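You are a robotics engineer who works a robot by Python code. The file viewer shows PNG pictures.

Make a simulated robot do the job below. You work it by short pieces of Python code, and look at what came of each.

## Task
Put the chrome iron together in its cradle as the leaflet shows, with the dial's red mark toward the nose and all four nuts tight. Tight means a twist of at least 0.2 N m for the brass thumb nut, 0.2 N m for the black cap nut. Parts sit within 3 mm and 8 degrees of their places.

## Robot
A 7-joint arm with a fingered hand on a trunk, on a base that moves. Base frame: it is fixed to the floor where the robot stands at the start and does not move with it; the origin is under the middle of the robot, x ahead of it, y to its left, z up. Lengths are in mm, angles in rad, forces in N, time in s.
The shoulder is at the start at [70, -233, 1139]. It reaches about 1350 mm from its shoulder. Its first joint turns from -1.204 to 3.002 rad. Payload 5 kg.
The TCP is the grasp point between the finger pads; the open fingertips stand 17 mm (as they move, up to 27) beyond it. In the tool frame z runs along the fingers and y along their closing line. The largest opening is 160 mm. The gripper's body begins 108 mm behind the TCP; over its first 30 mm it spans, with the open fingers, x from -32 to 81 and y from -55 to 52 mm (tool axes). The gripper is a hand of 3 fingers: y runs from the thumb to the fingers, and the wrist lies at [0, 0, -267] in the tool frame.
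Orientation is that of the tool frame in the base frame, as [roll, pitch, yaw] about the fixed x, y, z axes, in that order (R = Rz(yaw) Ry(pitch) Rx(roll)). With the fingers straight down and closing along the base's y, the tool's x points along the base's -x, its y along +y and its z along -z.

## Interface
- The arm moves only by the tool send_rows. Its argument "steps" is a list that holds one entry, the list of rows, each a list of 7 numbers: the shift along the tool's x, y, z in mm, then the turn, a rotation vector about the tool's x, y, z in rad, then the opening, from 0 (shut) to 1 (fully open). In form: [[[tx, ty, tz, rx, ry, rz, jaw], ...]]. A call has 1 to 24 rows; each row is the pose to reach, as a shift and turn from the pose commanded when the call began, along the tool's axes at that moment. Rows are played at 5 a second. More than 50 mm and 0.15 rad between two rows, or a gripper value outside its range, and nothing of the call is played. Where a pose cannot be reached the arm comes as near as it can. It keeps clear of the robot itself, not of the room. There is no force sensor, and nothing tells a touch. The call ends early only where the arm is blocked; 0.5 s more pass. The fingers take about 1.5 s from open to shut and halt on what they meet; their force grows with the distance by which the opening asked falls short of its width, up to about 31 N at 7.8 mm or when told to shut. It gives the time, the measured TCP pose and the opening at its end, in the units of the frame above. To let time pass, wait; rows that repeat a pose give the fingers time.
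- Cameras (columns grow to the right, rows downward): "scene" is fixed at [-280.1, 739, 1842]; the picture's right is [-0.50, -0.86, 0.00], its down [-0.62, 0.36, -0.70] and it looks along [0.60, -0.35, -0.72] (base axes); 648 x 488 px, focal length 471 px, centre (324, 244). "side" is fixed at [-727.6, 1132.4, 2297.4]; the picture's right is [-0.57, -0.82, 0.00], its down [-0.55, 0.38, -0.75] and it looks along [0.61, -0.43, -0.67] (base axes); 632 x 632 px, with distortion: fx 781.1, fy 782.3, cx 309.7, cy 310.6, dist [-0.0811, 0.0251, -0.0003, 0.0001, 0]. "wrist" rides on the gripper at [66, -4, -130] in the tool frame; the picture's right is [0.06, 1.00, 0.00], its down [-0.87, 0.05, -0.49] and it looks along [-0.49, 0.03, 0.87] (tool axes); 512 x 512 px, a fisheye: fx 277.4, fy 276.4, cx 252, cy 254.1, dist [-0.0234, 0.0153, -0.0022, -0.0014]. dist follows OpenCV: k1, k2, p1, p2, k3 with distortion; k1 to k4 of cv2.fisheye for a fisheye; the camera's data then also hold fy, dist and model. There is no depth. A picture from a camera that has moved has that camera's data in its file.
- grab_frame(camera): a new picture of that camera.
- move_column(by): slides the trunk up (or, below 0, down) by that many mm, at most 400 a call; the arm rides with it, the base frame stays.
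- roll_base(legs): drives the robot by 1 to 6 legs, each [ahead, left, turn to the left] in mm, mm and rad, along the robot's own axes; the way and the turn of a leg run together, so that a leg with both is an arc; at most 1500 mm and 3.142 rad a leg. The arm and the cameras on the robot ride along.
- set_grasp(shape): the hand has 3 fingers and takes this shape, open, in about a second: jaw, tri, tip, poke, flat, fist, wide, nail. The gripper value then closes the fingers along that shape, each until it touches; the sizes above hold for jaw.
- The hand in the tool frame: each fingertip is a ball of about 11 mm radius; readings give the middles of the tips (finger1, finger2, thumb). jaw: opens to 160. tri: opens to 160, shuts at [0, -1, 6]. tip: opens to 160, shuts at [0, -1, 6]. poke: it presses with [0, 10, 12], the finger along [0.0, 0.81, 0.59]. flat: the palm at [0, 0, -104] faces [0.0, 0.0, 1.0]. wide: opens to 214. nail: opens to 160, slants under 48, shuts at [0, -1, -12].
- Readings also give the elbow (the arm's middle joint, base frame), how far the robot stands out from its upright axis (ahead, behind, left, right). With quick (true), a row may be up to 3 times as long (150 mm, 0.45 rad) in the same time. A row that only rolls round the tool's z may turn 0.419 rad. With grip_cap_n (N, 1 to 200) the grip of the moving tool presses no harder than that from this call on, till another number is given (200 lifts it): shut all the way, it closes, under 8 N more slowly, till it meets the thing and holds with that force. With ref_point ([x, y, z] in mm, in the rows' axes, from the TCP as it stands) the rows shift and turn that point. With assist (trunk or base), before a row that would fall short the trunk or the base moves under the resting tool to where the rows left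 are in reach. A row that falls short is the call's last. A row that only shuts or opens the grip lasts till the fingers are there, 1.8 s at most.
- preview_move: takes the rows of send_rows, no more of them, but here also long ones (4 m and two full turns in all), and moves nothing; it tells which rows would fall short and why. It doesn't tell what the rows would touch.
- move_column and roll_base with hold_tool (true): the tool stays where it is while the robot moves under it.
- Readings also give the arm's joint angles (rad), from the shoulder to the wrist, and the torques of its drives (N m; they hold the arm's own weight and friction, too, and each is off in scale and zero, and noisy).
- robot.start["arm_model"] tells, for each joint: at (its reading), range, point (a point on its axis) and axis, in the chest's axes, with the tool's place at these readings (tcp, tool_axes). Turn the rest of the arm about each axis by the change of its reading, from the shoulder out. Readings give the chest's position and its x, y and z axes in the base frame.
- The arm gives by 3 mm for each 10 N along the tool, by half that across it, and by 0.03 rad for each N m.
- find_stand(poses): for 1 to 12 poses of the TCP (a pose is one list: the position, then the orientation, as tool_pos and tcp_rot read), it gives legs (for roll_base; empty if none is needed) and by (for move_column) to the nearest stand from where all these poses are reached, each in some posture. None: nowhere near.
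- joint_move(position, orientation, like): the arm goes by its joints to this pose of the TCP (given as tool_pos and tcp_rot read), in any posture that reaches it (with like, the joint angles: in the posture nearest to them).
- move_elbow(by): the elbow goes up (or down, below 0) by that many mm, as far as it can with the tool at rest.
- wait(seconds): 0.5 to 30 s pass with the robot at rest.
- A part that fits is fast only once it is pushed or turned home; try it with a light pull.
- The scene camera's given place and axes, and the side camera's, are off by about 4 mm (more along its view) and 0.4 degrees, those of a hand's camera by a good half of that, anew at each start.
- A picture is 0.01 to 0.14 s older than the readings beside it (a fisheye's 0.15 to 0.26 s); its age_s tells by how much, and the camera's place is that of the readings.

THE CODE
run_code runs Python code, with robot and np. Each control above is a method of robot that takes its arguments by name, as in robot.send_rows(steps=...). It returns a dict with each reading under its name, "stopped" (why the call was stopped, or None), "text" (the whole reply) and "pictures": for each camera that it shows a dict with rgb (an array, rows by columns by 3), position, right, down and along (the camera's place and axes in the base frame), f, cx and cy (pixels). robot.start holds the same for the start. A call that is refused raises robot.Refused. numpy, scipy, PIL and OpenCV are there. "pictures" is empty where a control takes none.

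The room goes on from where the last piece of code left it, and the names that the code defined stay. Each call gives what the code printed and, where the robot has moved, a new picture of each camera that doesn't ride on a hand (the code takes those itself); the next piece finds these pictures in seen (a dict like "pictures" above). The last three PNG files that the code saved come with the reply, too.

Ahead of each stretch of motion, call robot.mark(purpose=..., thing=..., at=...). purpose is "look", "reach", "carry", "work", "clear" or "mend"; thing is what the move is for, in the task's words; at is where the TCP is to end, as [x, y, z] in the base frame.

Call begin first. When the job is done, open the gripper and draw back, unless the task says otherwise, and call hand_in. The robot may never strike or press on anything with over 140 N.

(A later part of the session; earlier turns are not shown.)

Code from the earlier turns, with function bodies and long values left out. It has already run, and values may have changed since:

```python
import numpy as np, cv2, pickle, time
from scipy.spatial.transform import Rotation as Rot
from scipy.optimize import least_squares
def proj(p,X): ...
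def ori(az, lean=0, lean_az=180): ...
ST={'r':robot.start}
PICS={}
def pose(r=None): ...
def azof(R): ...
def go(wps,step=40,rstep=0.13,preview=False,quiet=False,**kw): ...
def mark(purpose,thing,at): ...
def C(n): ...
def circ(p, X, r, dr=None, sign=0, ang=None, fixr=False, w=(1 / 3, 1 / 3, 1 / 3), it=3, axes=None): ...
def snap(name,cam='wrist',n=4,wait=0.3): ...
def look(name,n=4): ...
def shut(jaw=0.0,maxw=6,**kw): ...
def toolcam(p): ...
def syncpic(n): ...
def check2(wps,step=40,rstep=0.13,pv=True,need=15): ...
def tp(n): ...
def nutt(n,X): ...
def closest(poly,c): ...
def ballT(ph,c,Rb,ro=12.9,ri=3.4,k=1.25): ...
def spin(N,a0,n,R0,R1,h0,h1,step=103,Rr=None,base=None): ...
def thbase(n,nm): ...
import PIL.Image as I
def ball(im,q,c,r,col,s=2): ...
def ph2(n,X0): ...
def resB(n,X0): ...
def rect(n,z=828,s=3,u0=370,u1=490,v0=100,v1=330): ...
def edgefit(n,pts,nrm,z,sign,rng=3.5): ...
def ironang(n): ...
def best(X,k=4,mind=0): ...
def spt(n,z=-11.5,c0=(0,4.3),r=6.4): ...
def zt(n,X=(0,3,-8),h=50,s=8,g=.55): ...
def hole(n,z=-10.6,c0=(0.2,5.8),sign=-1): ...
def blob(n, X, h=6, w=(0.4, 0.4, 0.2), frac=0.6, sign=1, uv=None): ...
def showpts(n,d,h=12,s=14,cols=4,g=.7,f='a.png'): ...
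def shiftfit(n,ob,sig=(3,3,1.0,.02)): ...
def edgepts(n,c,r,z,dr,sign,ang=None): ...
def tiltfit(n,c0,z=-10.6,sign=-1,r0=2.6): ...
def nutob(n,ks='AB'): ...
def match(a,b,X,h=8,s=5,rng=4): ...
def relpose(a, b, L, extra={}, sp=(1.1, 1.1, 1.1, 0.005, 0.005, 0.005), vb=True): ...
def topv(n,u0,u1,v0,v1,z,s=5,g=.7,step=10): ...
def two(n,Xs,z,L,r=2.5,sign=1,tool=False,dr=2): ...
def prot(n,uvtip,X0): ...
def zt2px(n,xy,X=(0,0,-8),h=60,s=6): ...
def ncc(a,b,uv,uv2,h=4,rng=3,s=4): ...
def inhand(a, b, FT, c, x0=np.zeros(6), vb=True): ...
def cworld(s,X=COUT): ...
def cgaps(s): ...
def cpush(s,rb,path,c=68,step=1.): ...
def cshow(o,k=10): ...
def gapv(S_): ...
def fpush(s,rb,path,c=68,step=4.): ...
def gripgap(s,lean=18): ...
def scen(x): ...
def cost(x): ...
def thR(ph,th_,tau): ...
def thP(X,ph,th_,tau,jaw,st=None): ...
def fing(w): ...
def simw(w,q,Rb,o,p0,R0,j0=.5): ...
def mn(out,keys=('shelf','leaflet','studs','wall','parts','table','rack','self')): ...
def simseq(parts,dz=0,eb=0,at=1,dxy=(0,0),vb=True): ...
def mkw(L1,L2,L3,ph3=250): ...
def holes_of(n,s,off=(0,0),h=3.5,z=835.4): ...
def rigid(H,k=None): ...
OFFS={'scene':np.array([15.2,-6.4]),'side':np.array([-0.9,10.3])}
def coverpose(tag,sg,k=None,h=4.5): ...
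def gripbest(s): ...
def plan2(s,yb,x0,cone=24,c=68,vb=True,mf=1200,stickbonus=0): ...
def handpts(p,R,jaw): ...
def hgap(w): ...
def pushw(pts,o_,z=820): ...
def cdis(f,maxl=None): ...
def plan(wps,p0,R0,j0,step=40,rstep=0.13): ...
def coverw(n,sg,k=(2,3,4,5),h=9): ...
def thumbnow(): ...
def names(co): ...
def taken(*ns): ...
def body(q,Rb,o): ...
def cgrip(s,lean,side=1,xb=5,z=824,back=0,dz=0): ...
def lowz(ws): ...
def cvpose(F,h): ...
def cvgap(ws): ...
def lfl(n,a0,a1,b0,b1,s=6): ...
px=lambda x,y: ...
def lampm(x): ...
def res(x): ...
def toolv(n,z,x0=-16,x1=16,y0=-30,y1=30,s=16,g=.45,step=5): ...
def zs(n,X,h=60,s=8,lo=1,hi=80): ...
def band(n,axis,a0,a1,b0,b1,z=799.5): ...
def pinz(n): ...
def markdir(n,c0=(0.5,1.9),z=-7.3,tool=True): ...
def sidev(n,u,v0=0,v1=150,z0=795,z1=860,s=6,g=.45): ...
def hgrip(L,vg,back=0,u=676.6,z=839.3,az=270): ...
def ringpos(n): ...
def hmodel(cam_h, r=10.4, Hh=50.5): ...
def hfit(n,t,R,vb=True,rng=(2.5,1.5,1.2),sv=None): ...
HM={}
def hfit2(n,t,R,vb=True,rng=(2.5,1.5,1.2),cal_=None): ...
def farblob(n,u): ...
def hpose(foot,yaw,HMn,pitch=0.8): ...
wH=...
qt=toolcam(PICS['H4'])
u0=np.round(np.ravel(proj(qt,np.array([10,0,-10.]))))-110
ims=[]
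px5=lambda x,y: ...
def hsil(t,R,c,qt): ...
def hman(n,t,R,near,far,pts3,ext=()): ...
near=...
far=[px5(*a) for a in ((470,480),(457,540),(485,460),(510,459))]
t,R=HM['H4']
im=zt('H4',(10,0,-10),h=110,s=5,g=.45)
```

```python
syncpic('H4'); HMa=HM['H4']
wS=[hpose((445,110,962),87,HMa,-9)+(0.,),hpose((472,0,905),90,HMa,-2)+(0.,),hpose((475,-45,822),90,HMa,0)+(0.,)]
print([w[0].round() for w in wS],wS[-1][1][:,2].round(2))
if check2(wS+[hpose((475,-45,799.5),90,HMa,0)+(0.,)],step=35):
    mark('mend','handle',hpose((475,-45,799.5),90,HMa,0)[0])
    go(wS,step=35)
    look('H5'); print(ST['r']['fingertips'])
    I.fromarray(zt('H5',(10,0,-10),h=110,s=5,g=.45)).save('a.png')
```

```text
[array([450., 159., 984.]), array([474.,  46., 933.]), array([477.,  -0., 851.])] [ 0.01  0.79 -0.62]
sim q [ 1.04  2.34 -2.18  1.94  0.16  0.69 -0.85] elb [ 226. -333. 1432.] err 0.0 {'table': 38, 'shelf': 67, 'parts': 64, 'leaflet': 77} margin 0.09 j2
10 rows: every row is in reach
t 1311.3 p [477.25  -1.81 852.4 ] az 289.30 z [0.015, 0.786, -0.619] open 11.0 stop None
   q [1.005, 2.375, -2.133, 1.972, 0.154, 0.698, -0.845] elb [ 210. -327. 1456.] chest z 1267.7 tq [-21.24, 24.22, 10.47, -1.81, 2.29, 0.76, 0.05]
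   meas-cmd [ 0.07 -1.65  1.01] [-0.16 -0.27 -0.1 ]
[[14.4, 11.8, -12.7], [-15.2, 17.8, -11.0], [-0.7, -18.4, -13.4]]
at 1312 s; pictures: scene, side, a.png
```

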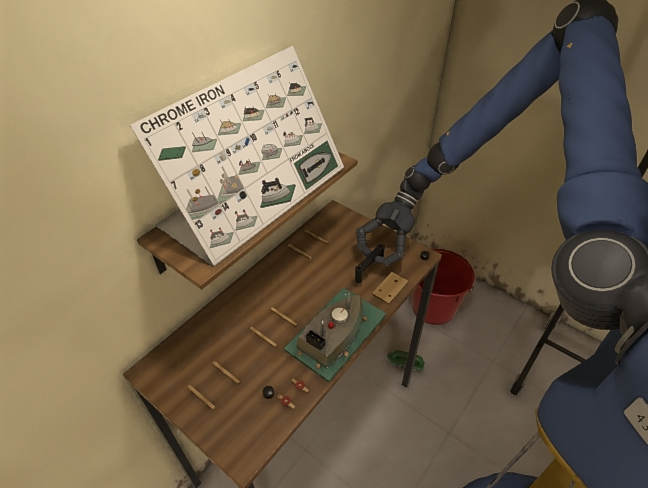

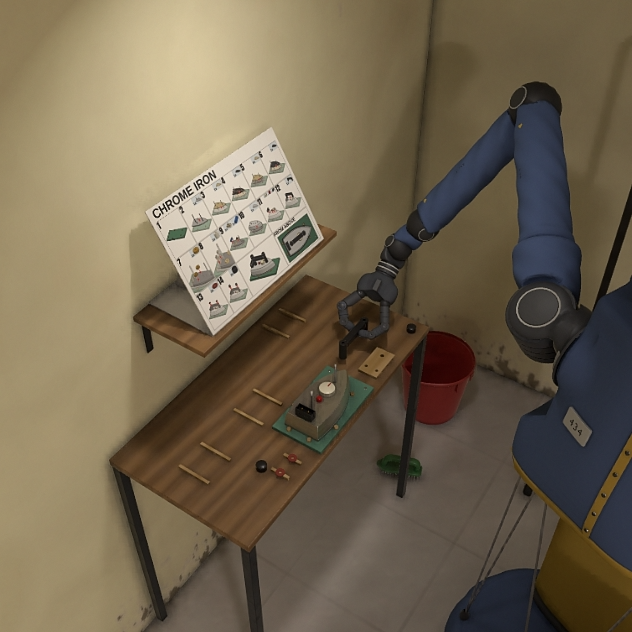

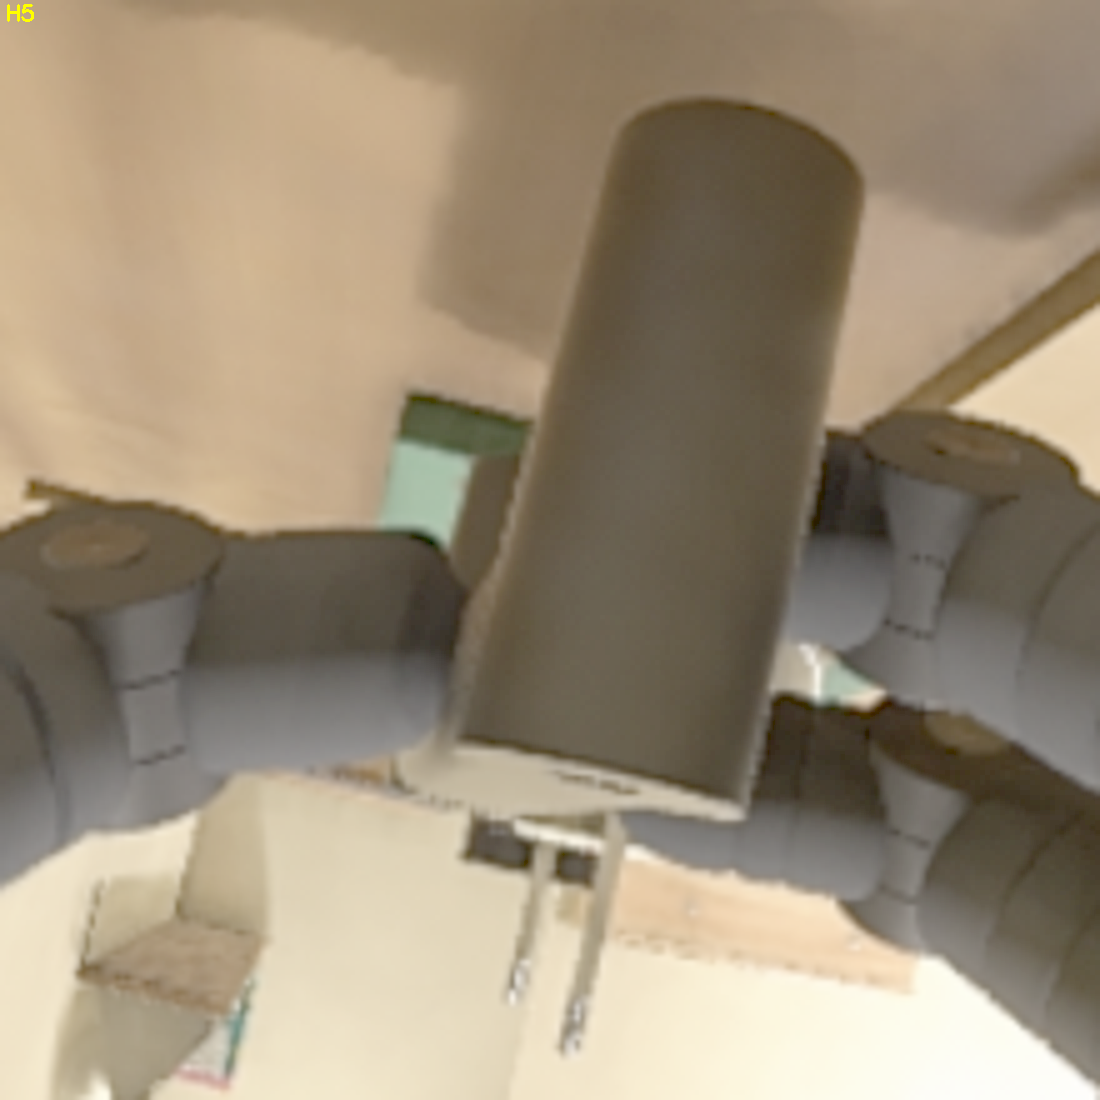

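```python
syncpic('H5')
pS,RS=hpose((475,-45,799),90,HMa,0)
go([(pS+[0,0,7],RS,0.,8),(pS,RS,0.,2.5)],quiet=True)
look('H6'); print(ST['r']['fingertips'],ST['r']['joint torques'],pose()[0]-pS)
I.fromarray(np.hstack([zt(n,(10,0,-10),h=110,s=4,g=.45) for n in ('H5','H6')])).save('a.png')
```

```text
[[14.4, 11.8, -12.7], [-15.2, 17.7, -11.7], [-0.7, -18.4, -13.4]] [-22.84, 21.87, 10.0, -2.73, 1.16, -0.17, 0.18] [0.59 1.36 1.11]
at 1314 s; pictures: scene, side, a.png
```

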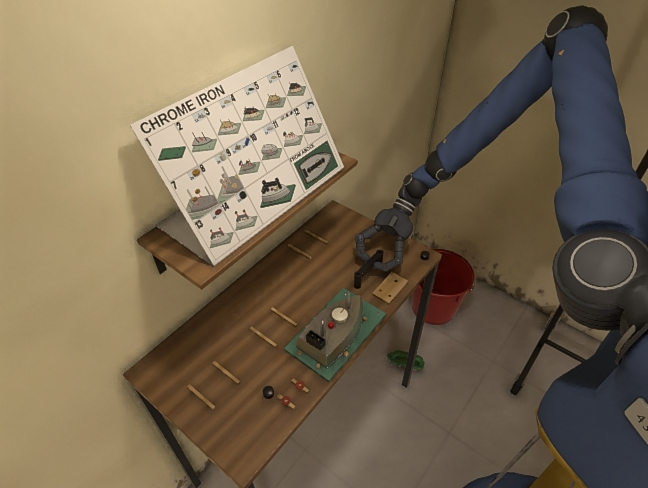

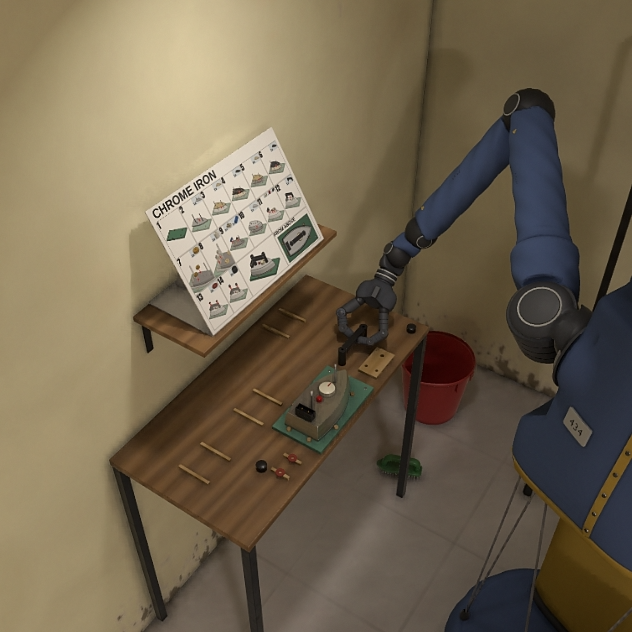

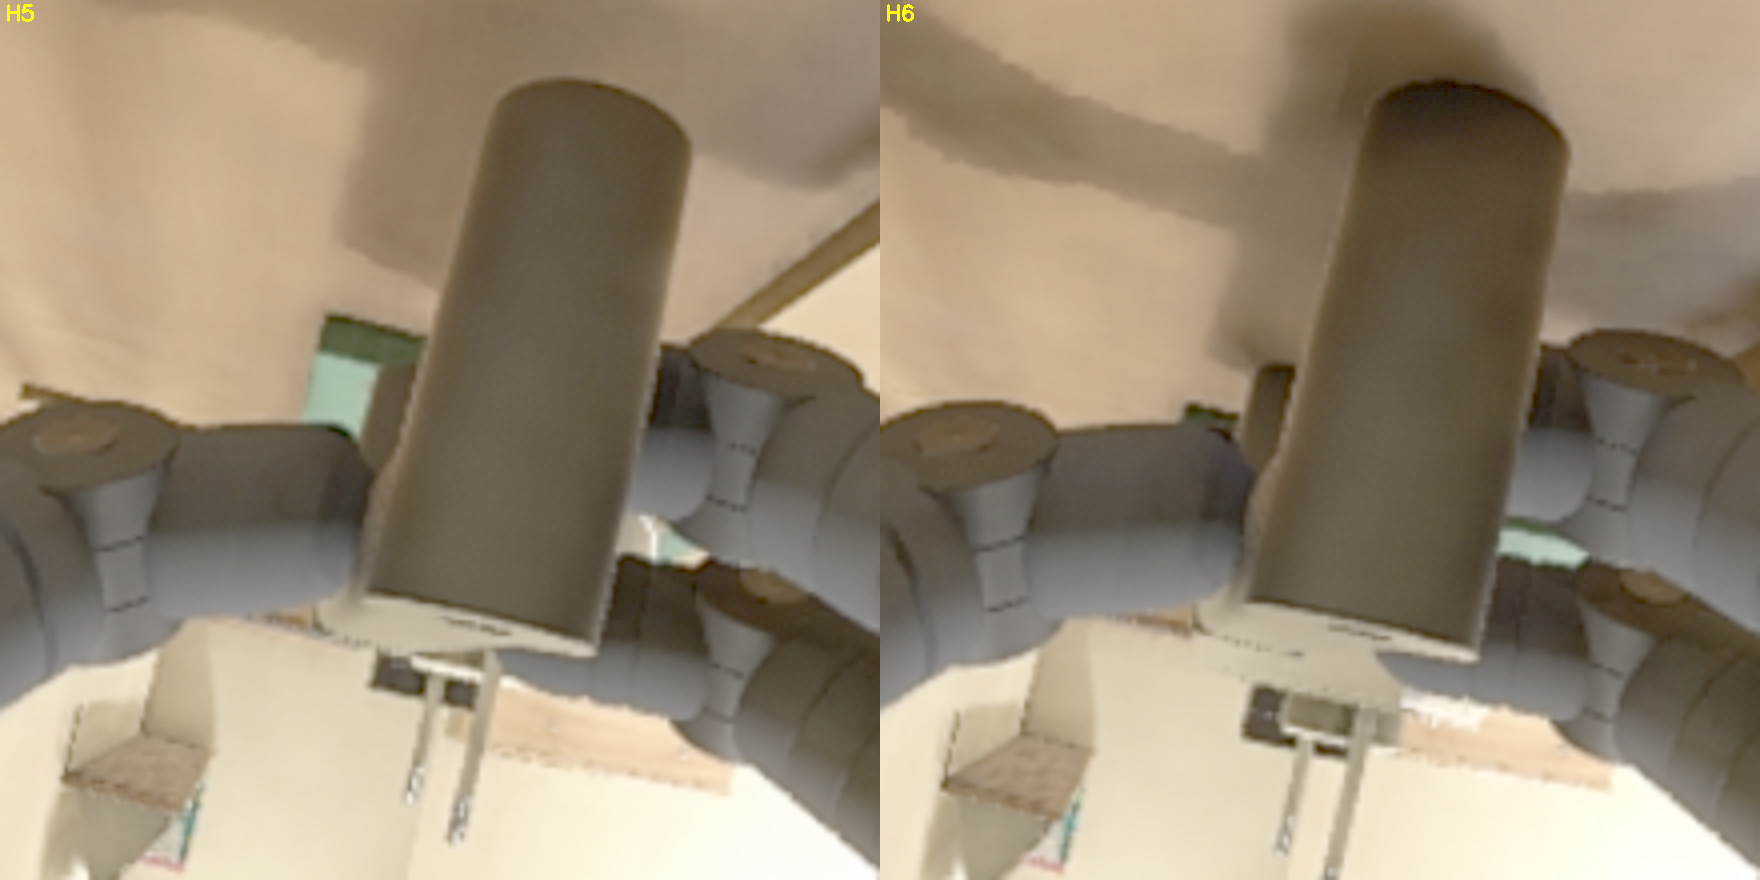

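```python
import inspect
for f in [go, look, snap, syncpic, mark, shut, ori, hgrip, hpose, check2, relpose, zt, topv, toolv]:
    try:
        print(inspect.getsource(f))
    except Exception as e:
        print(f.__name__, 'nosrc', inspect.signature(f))
print(ST.keys())
print(pose())
print(HM)
```

```text
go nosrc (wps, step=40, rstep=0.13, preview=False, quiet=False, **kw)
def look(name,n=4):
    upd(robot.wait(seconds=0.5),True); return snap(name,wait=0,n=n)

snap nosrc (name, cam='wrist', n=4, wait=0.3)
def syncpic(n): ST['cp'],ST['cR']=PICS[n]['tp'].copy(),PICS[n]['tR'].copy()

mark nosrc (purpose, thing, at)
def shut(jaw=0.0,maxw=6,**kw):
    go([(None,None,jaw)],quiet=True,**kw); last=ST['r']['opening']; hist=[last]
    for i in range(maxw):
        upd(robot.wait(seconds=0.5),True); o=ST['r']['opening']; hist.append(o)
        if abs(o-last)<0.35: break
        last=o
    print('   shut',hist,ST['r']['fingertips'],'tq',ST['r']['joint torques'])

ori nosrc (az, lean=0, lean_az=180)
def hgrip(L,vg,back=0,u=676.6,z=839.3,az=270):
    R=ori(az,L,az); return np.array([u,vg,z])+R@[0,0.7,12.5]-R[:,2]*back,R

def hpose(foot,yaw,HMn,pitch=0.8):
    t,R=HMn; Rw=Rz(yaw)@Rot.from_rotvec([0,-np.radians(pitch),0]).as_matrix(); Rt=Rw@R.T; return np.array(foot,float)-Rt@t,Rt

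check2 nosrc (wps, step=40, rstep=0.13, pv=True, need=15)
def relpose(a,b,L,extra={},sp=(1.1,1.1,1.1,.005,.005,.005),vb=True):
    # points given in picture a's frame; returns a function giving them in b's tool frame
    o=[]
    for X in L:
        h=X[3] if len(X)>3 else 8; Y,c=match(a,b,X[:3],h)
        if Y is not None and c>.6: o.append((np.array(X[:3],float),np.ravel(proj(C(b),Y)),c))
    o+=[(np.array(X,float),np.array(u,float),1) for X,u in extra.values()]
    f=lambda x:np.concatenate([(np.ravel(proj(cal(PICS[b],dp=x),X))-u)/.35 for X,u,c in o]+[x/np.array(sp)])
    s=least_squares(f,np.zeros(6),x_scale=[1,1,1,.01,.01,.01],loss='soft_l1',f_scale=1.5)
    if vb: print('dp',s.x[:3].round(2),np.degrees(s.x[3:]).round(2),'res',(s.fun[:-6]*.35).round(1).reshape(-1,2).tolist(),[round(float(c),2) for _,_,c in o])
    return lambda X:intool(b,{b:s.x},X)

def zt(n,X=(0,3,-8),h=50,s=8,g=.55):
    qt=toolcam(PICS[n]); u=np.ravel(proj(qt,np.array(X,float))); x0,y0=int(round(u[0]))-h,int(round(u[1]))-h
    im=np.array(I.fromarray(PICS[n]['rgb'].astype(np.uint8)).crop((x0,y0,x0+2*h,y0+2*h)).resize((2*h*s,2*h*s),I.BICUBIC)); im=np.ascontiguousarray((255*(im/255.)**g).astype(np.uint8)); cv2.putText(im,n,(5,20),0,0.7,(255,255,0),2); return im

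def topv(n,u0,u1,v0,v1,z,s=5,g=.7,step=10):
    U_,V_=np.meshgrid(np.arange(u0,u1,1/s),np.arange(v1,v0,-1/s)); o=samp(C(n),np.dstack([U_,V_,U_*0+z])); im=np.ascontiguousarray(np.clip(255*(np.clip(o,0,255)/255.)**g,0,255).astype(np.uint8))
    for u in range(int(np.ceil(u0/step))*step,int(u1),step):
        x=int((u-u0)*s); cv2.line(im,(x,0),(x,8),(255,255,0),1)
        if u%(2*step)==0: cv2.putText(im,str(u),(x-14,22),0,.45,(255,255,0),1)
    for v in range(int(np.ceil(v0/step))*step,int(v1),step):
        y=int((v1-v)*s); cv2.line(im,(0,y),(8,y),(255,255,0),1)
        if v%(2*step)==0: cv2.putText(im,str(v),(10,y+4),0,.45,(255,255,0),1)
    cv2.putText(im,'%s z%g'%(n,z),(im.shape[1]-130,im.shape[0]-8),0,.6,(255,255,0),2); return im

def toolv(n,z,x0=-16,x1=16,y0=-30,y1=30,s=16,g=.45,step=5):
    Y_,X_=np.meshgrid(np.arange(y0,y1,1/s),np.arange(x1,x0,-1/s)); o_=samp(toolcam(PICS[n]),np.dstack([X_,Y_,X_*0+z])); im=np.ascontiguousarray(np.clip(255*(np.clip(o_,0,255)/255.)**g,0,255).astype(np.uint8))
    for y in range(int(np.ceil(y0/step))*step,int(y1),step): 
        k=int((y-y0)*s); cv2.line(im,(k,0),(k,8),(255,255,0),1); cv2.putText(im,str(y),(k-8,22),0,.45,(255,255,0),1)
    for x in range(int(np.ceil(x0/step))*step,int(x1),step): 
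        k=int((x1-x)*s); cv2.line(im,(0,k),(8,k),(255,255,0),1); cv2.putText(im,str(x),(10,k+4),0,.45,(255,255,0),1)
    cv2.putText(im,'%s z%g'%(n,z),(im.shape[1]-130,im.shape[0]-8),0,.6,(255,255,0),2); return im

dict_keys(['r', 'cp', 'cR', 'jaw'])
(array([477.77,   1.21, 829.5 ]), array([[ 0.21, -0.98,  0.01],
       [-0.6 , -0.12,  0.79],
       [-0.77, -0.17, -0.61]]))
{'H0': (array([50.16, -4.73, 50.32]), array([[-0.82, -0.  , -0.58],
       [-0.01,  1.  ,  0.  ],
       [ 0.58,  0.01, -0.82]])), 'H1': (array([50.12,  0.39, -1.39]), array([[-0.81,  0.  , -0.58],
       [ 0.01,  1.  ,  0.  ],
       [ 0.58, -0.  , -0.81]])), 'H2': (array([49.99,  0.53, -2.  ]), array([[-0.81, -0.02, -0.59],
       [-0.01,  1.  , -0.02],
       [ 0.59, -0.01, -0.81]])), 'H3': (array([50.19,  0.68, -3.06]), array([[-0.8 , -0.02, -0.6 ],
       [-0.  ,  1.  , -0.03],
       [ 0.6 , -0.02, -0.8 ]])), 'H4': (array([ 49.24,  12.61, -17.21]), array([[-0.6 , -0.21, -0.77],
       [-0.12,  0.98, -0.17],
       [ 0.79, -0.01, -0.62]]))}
at 1314 s; pictures: none, as the robot has not moved
```

```python
snap('H7',wait=0)
I.fromarray(PICS['H7']['rgb'].astype(np.uint8)).resize((1024,1024),I.BICUBIC).save('w.png')
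snap('H7s','scene',wait=0); snap('H7d','side',wait=0)
def cropw(n,X,h=60,s=8,g=.8):
    u=np.ravel(proj(C(n),np.array(X,float))); x0,y0=int(round(u[0]))-h,int(round(u[1]))-h
    im=np.array(I.fromarray(PICS[n]['rgb'].astype(np.uint8)).crop((x0,y0,x0+2*h,y0+2*h)).resize((2*h*s,2*h*s),I.BICUBIC)); return np.ascontiguousarray((255*(im/255.)**g).astype(np.uint8))
I.fromarray(np.hstack([cropw('H7s',(475,8,830),60,6),cropw('H7d',(475,8,830),60,6)])).save('s.png')
print(ST['r']['opening'],ST['r']['fingertips'],ST['cp'],ST['cR'].round(2))
```

```text
11.1 [[14.4, 11.8, -12.7], [-15.2, 17.7, -11.7], [-0.7, -18.4, -13.4]] [477.18  -0.16 828.39] [[ 0.21 -0.98  0.01]
 [-0.6  -0.12  0.79]
 [-0.77 -0.17 -0.62]]
at 1314 s; pictures: w.png, s.png
```

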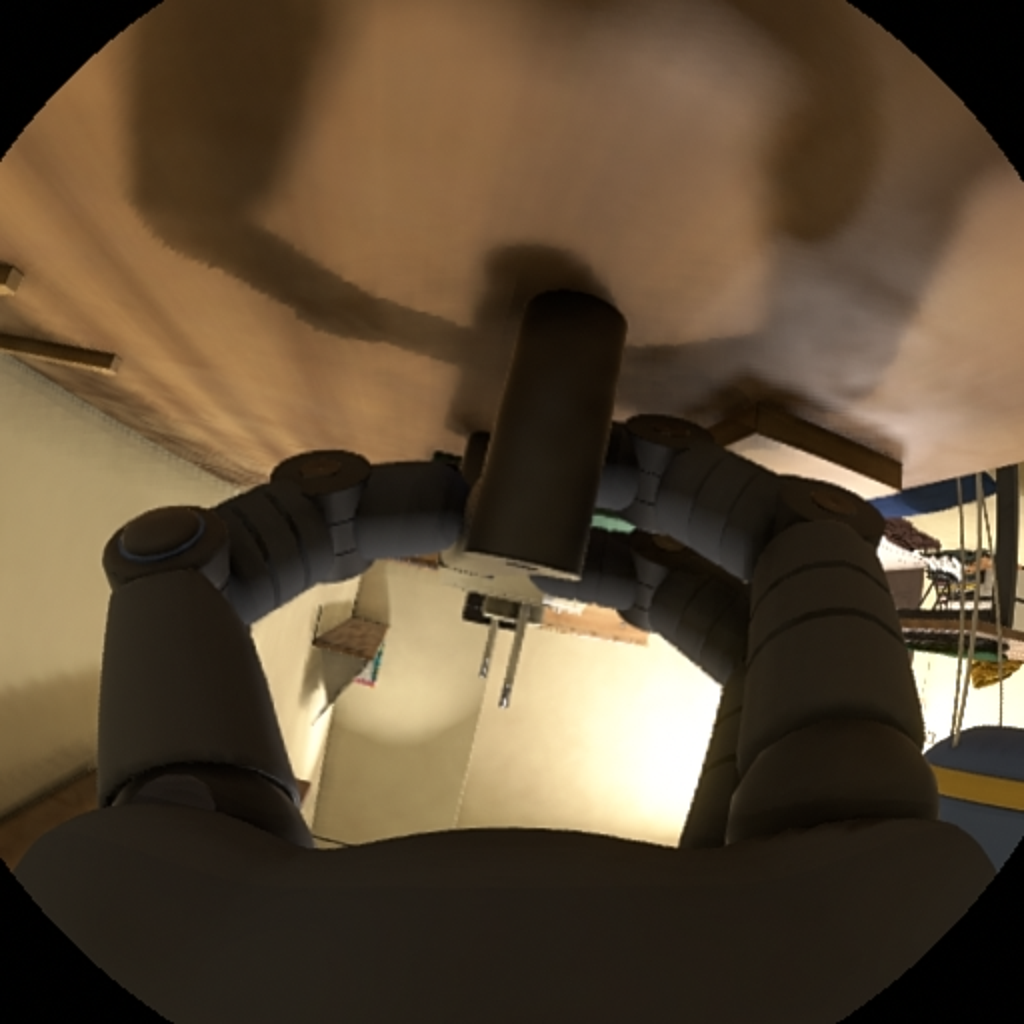

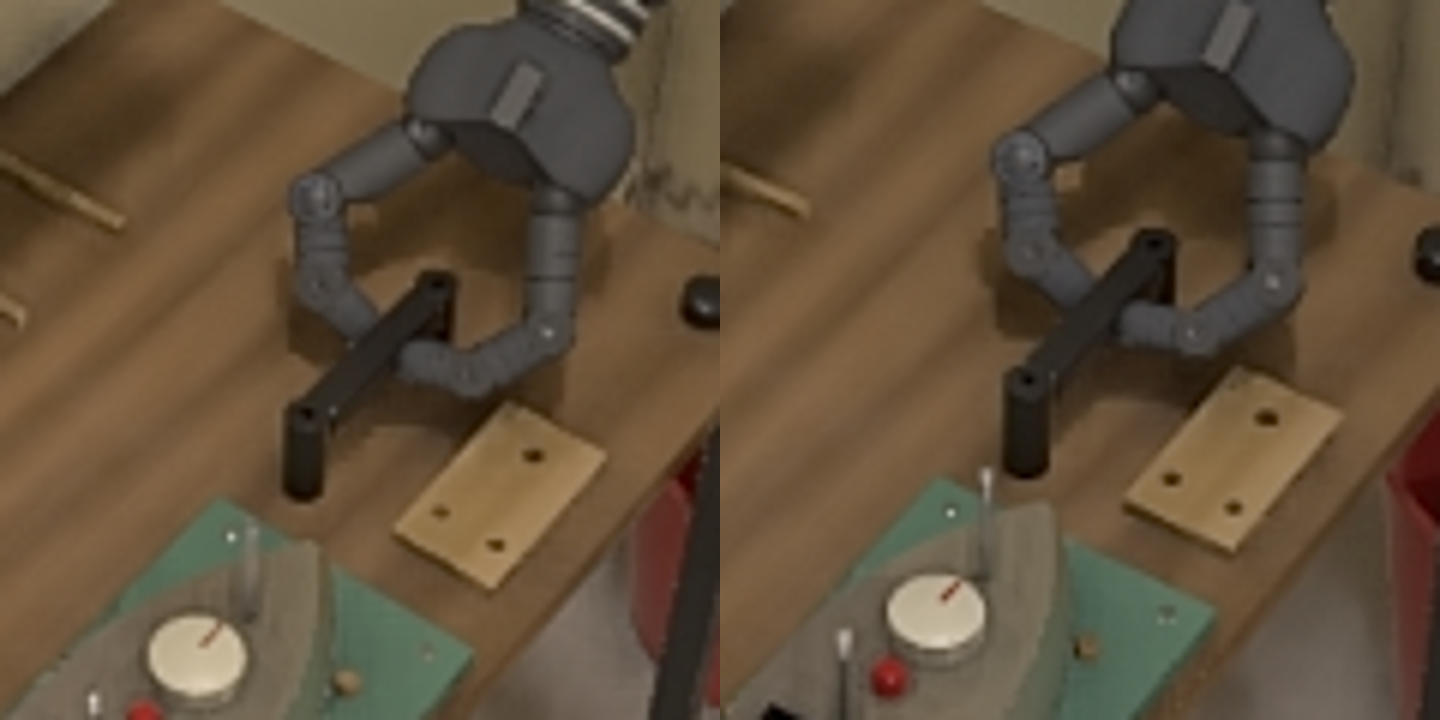

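```python
mark('mend','handle',ST['cp'])
go([(ST['cp'],ST['cR'],.16),(ST['cp'],ST['cR'],.29)])
look('H8')
print(ST['r']['opening'],ST['r']['fingertips'])
I.fromarray(PICS['H8']['rgb'].astype(np.uint8)).resize((1024,1024),I.BICUBIC).save('w.png')
snap('H8s','scene',wait=0); snap('H8d','side',wait=0)
I.fromarray(np.hstack([cropw('H8s',(475,8,830),60,6),cropw('H8d',(475,8,830),60,6)])).save('s.png')
```

```text
t 1315.9 p [478.57  -0.6  827.4 ] az 288.95 z [0.008, 0.789, -0.614] open 48.1 stop None
   q [1.042, 2.34, -2.18, 1.944, 0.166, 0.693, -0.852] elb [ 218. -329. 1439.] chest z 1268.0 tq [-22.05, 21.95, 10.19, -2.49, 1.62, 0.66, 0.23]
   meas-cmd [ 1.39 -0.45 -0.99] [ 0.21  0.24 -0.  ]
48.1 [[15.2, 34.1, -10.3], [-14.9, 34.4, -11.3], [0.6, -34.6, -13.9]]
at 1316 s; pictures: scene, side, w.png, s.png
```

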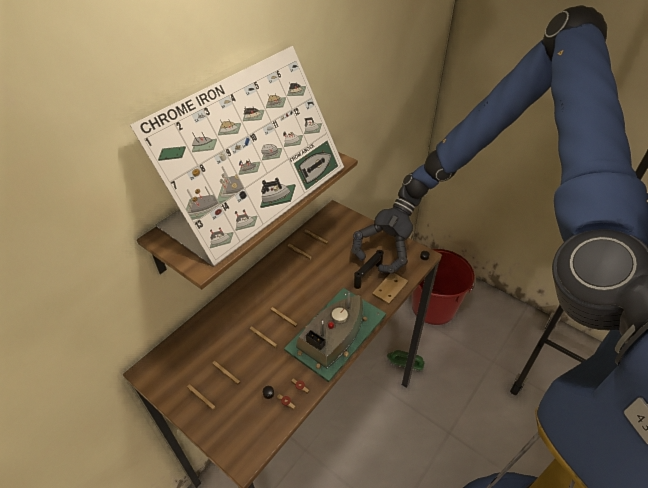

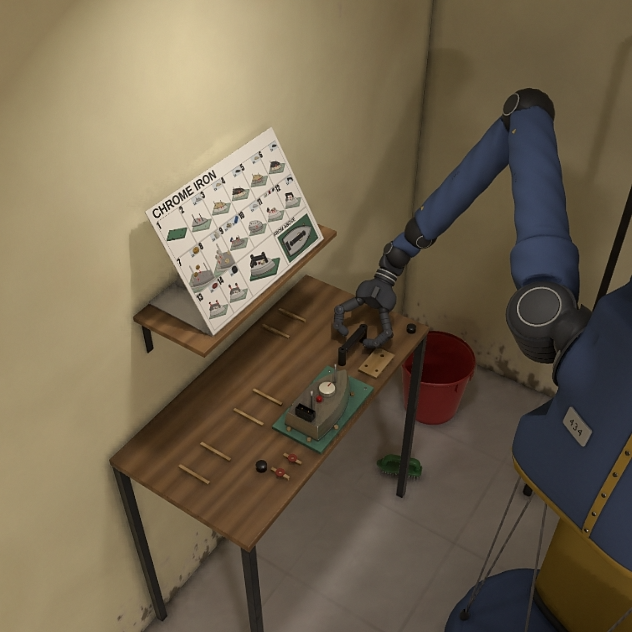

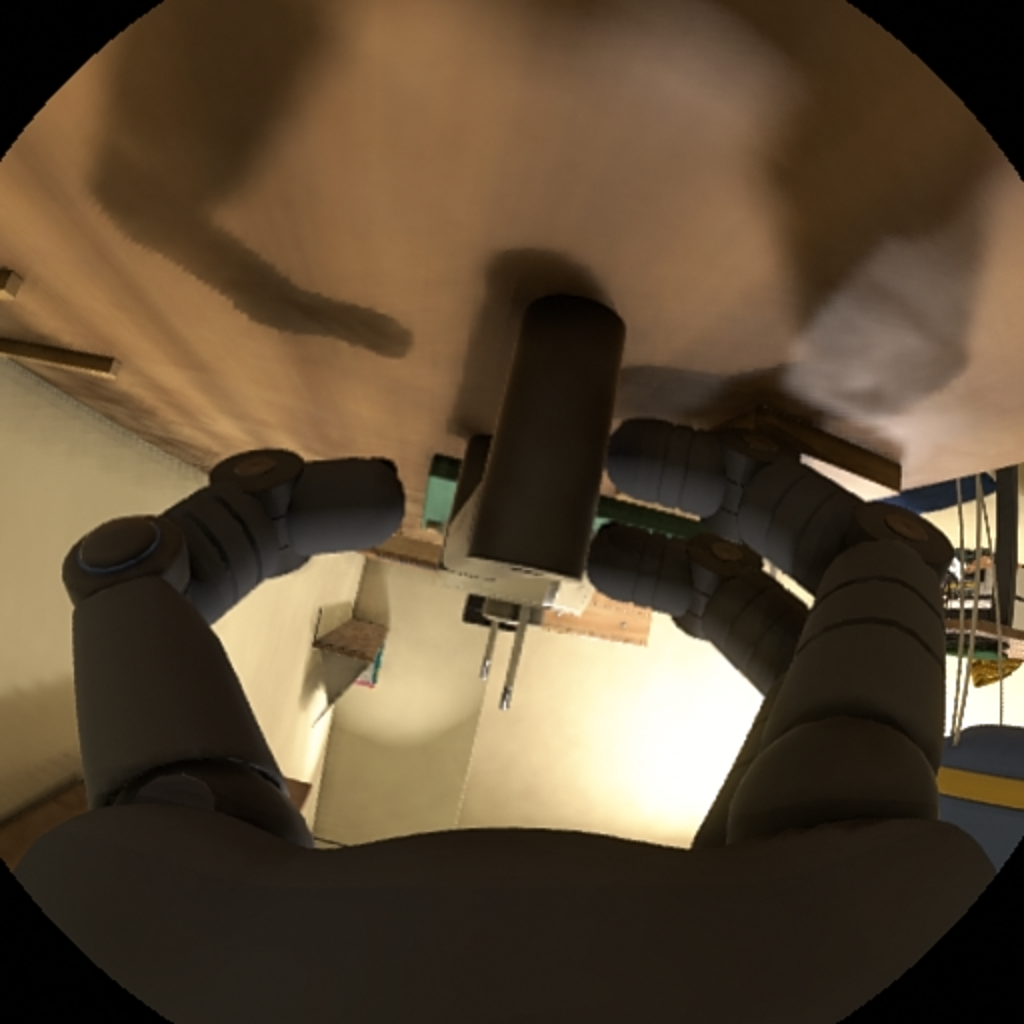

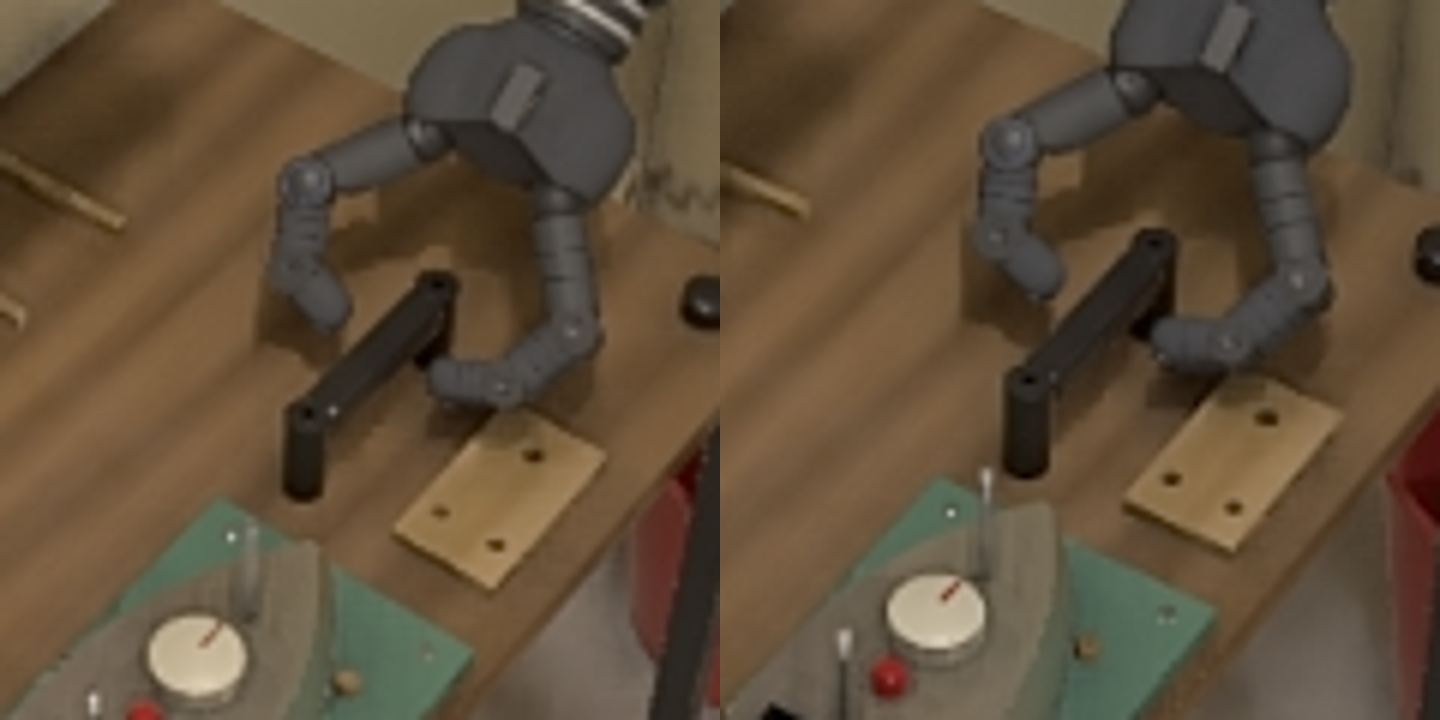

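```python
p0,R0=ST['cp'].copy(),ST['cR'].copy()
R1=ori(270); p1=np.array([475.5,15.,836.])
from scipy.spatial.transform import Slerp
sl=Slerp([0,1],Rot.from_matrix([R0,R1]))
for s in np.linspace(0,1,6):
    R=sl(s).as_matrix(); p=p0+(p1-p0)*s
    print(round(s,1),[ (p+R@np.array(t)).round(0).tolist() for t in ST['r']['fingertips']])
print(check2([(p1,R1,.29)],rstep=.1))
```

```text
0.0 [[447.0, -22.0, 817.0], [440.0, -4.0, 841.0], [511.0, -7.0, 842.0]]
0.2 [[446.0, -19.0, 823.0], [440.0, 3.0, 844.0], [511.0, -3.0, 844.0]]
0.4 [[444.0, -16.0, 829.0], [440.0, 10.0, 846.0], [510.0, 1.0, 846.0]]
0.6 [[443.0, -11.0, 835.0], [440.0, 17.0, 847.0], [510.0, 6.0, 848.0]]
0.8 [[442.0, -6.0, 841.0], [441.0, 23.0, 847.0], [510.0, 10.0, 849.0]]
1.0 [[441.0, -0.0, 846.0], [441.0, 30.0, 847.0], [510.0, 14.0, 850.0]]
sim q [ 0.46  2.24 -1.44  2.22 -0.57  0.06 -0.35] elb [ 336. -178. 1551.] err 0.0 {'table': 50, 'shelf': 38, 'parts': 65, 'leaflet': 47} margin 0.23 j2
10 rows: every row is in reach
True
at 1316 s; pictures: scene, side
```

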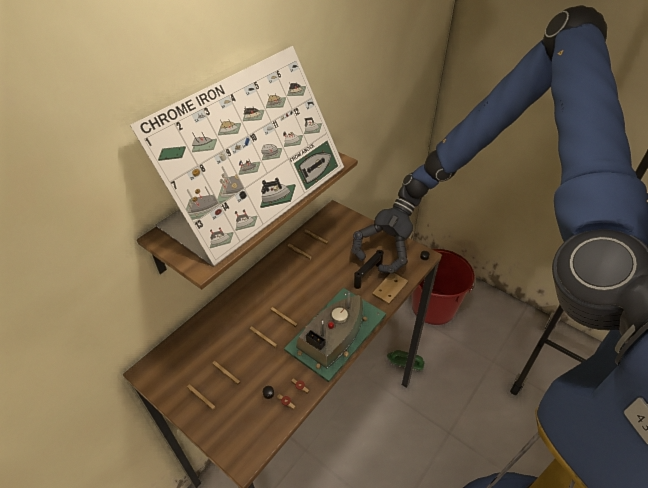

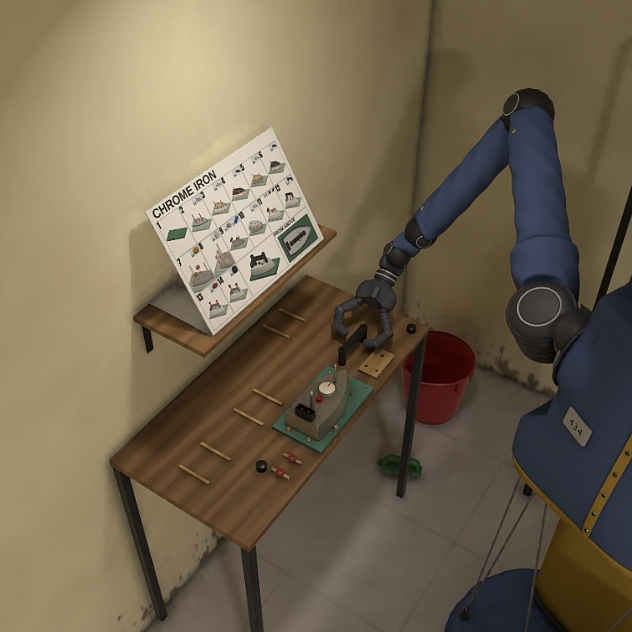

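```python
mark('reach','handle',[475.5,15,826.5])
go([(p1,R1,.29)],rstep=.1)
look('H9')
print(ST['r']['opening'],ST['r']['fingertips'])
I.fromarray(PICS['H9']['rgb'].astype(np.uint8)).resize((1024,1024),I.BICUBIC).save('w.png')
I.fromarray(topv('H9',445,505,-65,80,850,s=7,g=.45)).save('t.png')
```

```text
t 1319.2 p [477.93  16.27 836.6 ] az 269.87 z [0.006, 0.001, -1.0] open 47.8 stop None
   q [0.475, 2.243, -1.45, 2.224, -0.565, 0.045, -0.358] elb [ 332. -176. 1557.] chest z 1268.4 tq [-3.78, 38.89, 8.35, -3.31, 0.06, -0.12, 0.19]
   meas-cmd [2.43 1.27 0.6 ] [ 0.06 -0.32 -0.13]
47.8 [[15.2, 34.1, -10.3], [-14.9, 34.4, -11.3], [0.6, -34.6, -13.9]]
at 1320 s; pictures: scene, side, w.png, t.png
```

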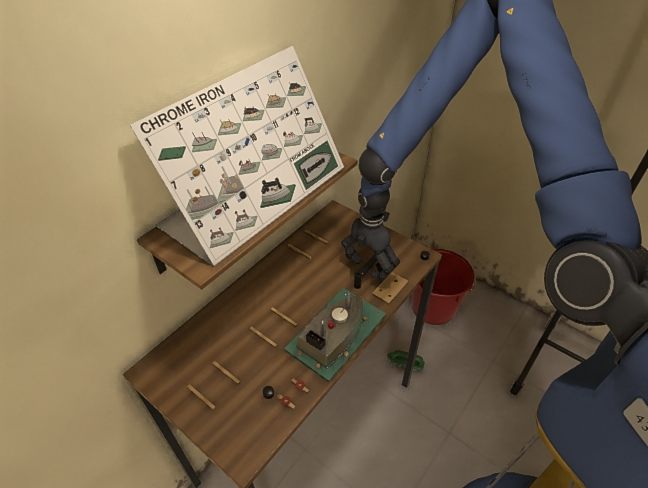

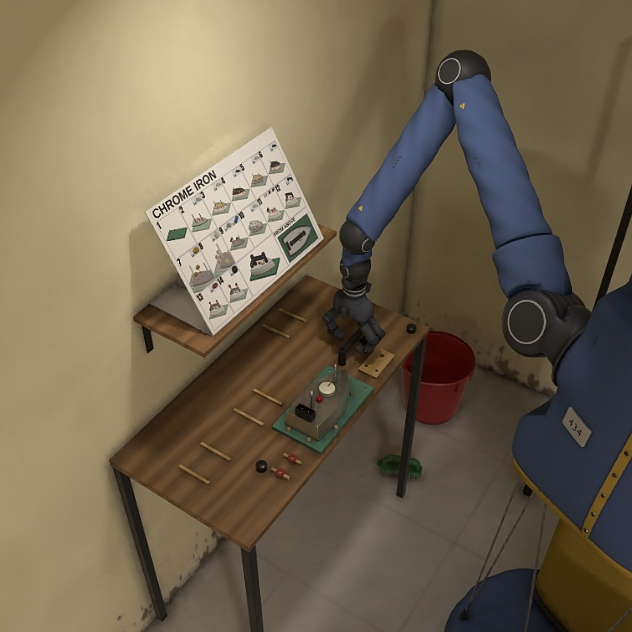

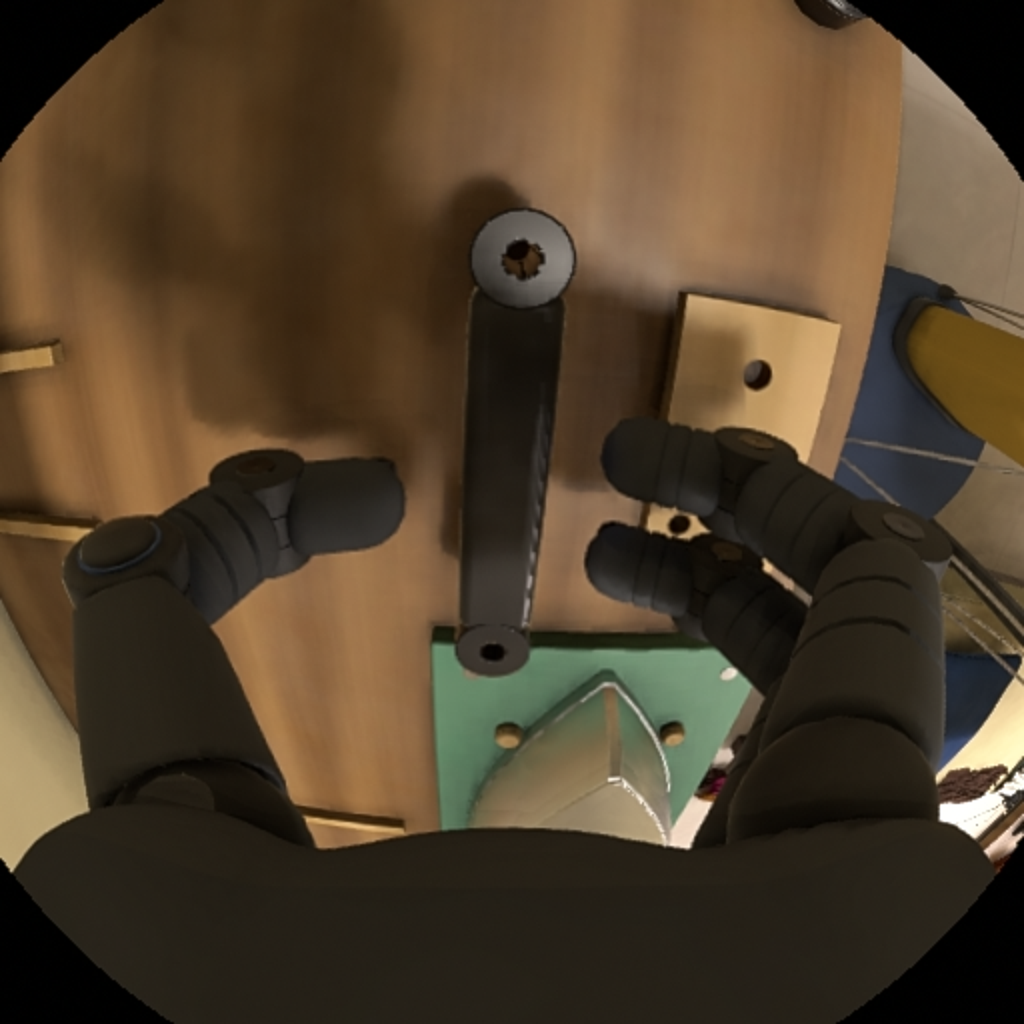

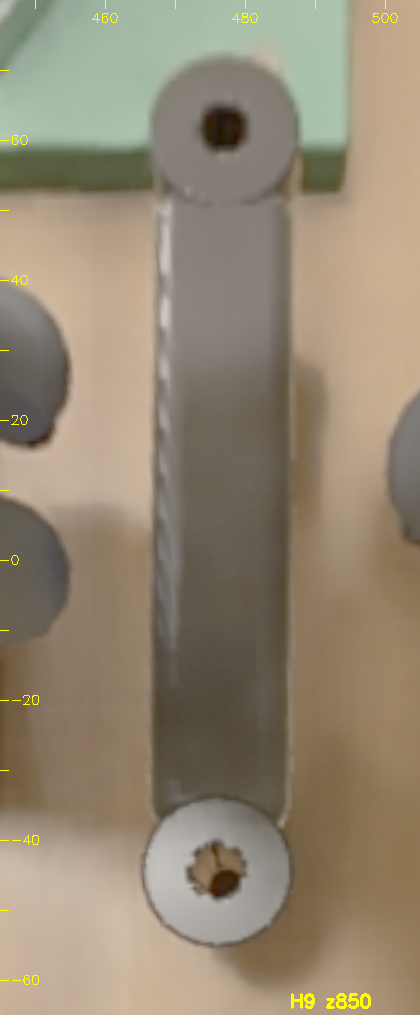

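```python
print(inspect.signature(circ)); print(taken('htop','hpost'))
n='H9'; q=C(n)
for X,sg in [((476,-44.5,850),None),((477,61.5,850),None)]:
    for sign in (1,-1):
        try:
            c,r,e=circ(q,np.array(X,float),10.5,1.5,sign,np.linspace(0,360,48,endpoint=False),3)
            print(X,sign,np.round(c,2),round(r,2),round(e,2))
        except Exception as ex: print(ex)
print(PICS[n]['tp'],azof(PICS[n]['tR']))
I.fromarray(np.hstack([toolv(n,-13.4,45,77,-16,16,s=24,g=.6),toolv(n,-13.4,-61,-29,-16,16,s=24,g=.6)])).save('t.png')
```

```text
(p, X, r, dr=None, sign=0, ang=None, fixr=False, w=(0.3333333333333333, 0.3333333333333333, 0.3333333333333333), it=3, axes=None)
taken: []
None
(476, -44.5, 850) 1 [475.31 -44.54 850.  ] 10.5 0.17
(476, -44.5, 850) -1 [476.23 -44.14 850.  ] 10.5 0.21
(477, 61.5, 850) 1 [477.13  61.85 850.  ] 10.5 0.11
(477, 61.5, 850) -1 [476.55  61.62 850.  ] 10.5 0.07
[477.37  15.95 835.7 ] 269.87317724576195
at 1320 s; pictures: t.png
```

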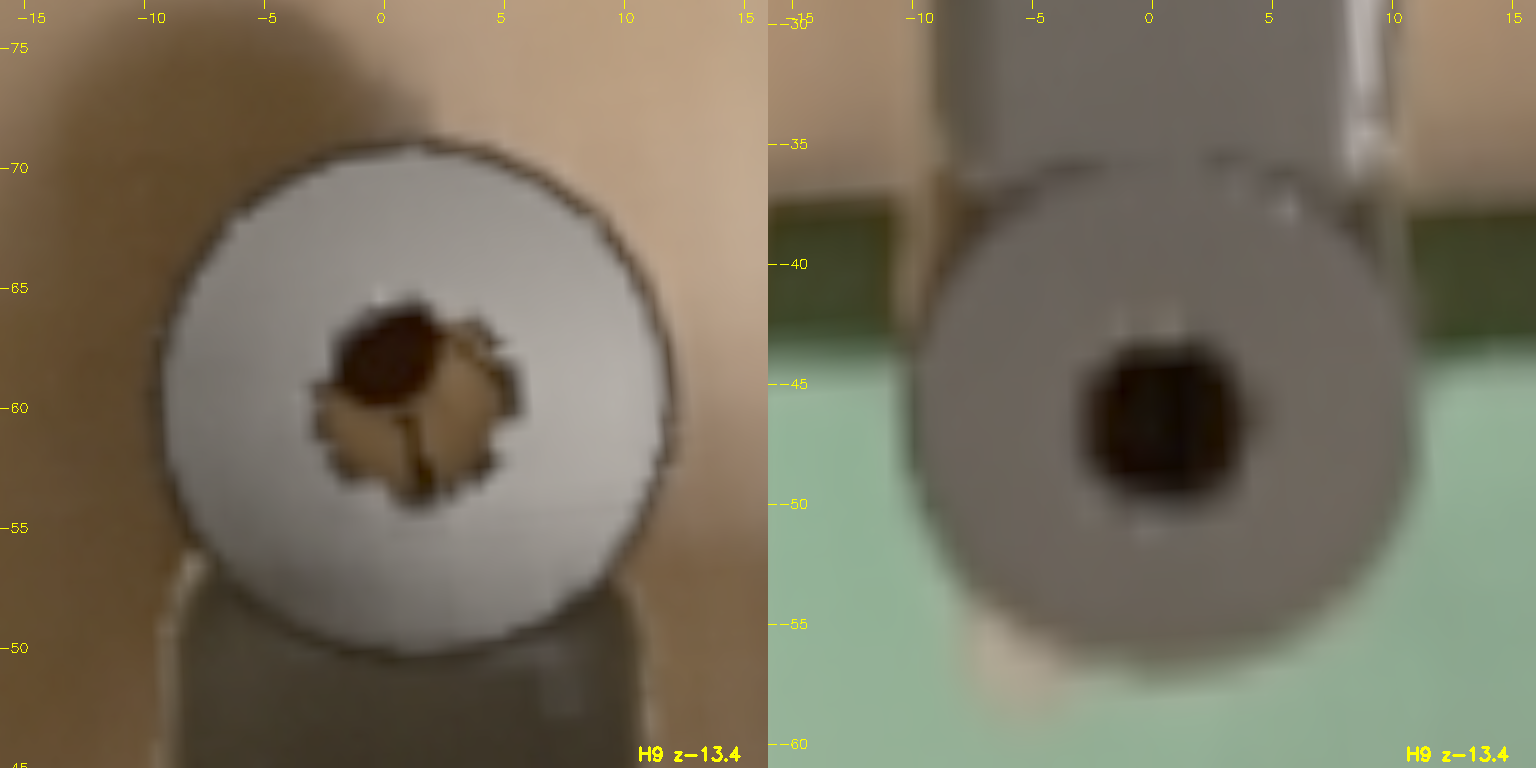

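```python
syncpic('H9')
R=ST['cR']@Rot.from_rotvec([0,0,np.radians(.38)]).as_matrix()
R=ori(azof(R))
p=ST['cp']+ST['cR']@np.array([-1.7,1.6,9.6])
print(p,azof(R))
go([(p,R,.2)],step=8)
look('H10')
I.fromarray(np.hstack([toolv('H10',-23.7,45,77,-16,16,s=24,g=.6),toolv('H10',-23.7,-61,-29,-16,16,s=24,g=.6)])).save('t.png')
print(ST['r']['opening'],ST['r']['fingertips'])
```

```text
[475.83  17.66 826.09] 269.49318298426334
t 1320.5 p [475.25  18.49 827.2 ] az 269.87 z [-0.003, -0.003, -1.0] open 37.5 stop None
   q [0.469, 2.225, -1.452, 2.218, -0.567, 0.037, -0.353] elb [ 339. -171. 1549.] chest z 1268.4 tq [-3.13, 39.66, 9.27, -2.47, -0.1, -0.1, 0.1]
   meas-cmd [-0.58  0.83  1.11] [-0.17  0.15  0.38]
32.3 [[14.0, 26.1, -12.0], [-14.9, 26.1, -11.2], [-0.1, -27.5, -12.4]]
at 1321 s; pictures: scene, side, t.png
```

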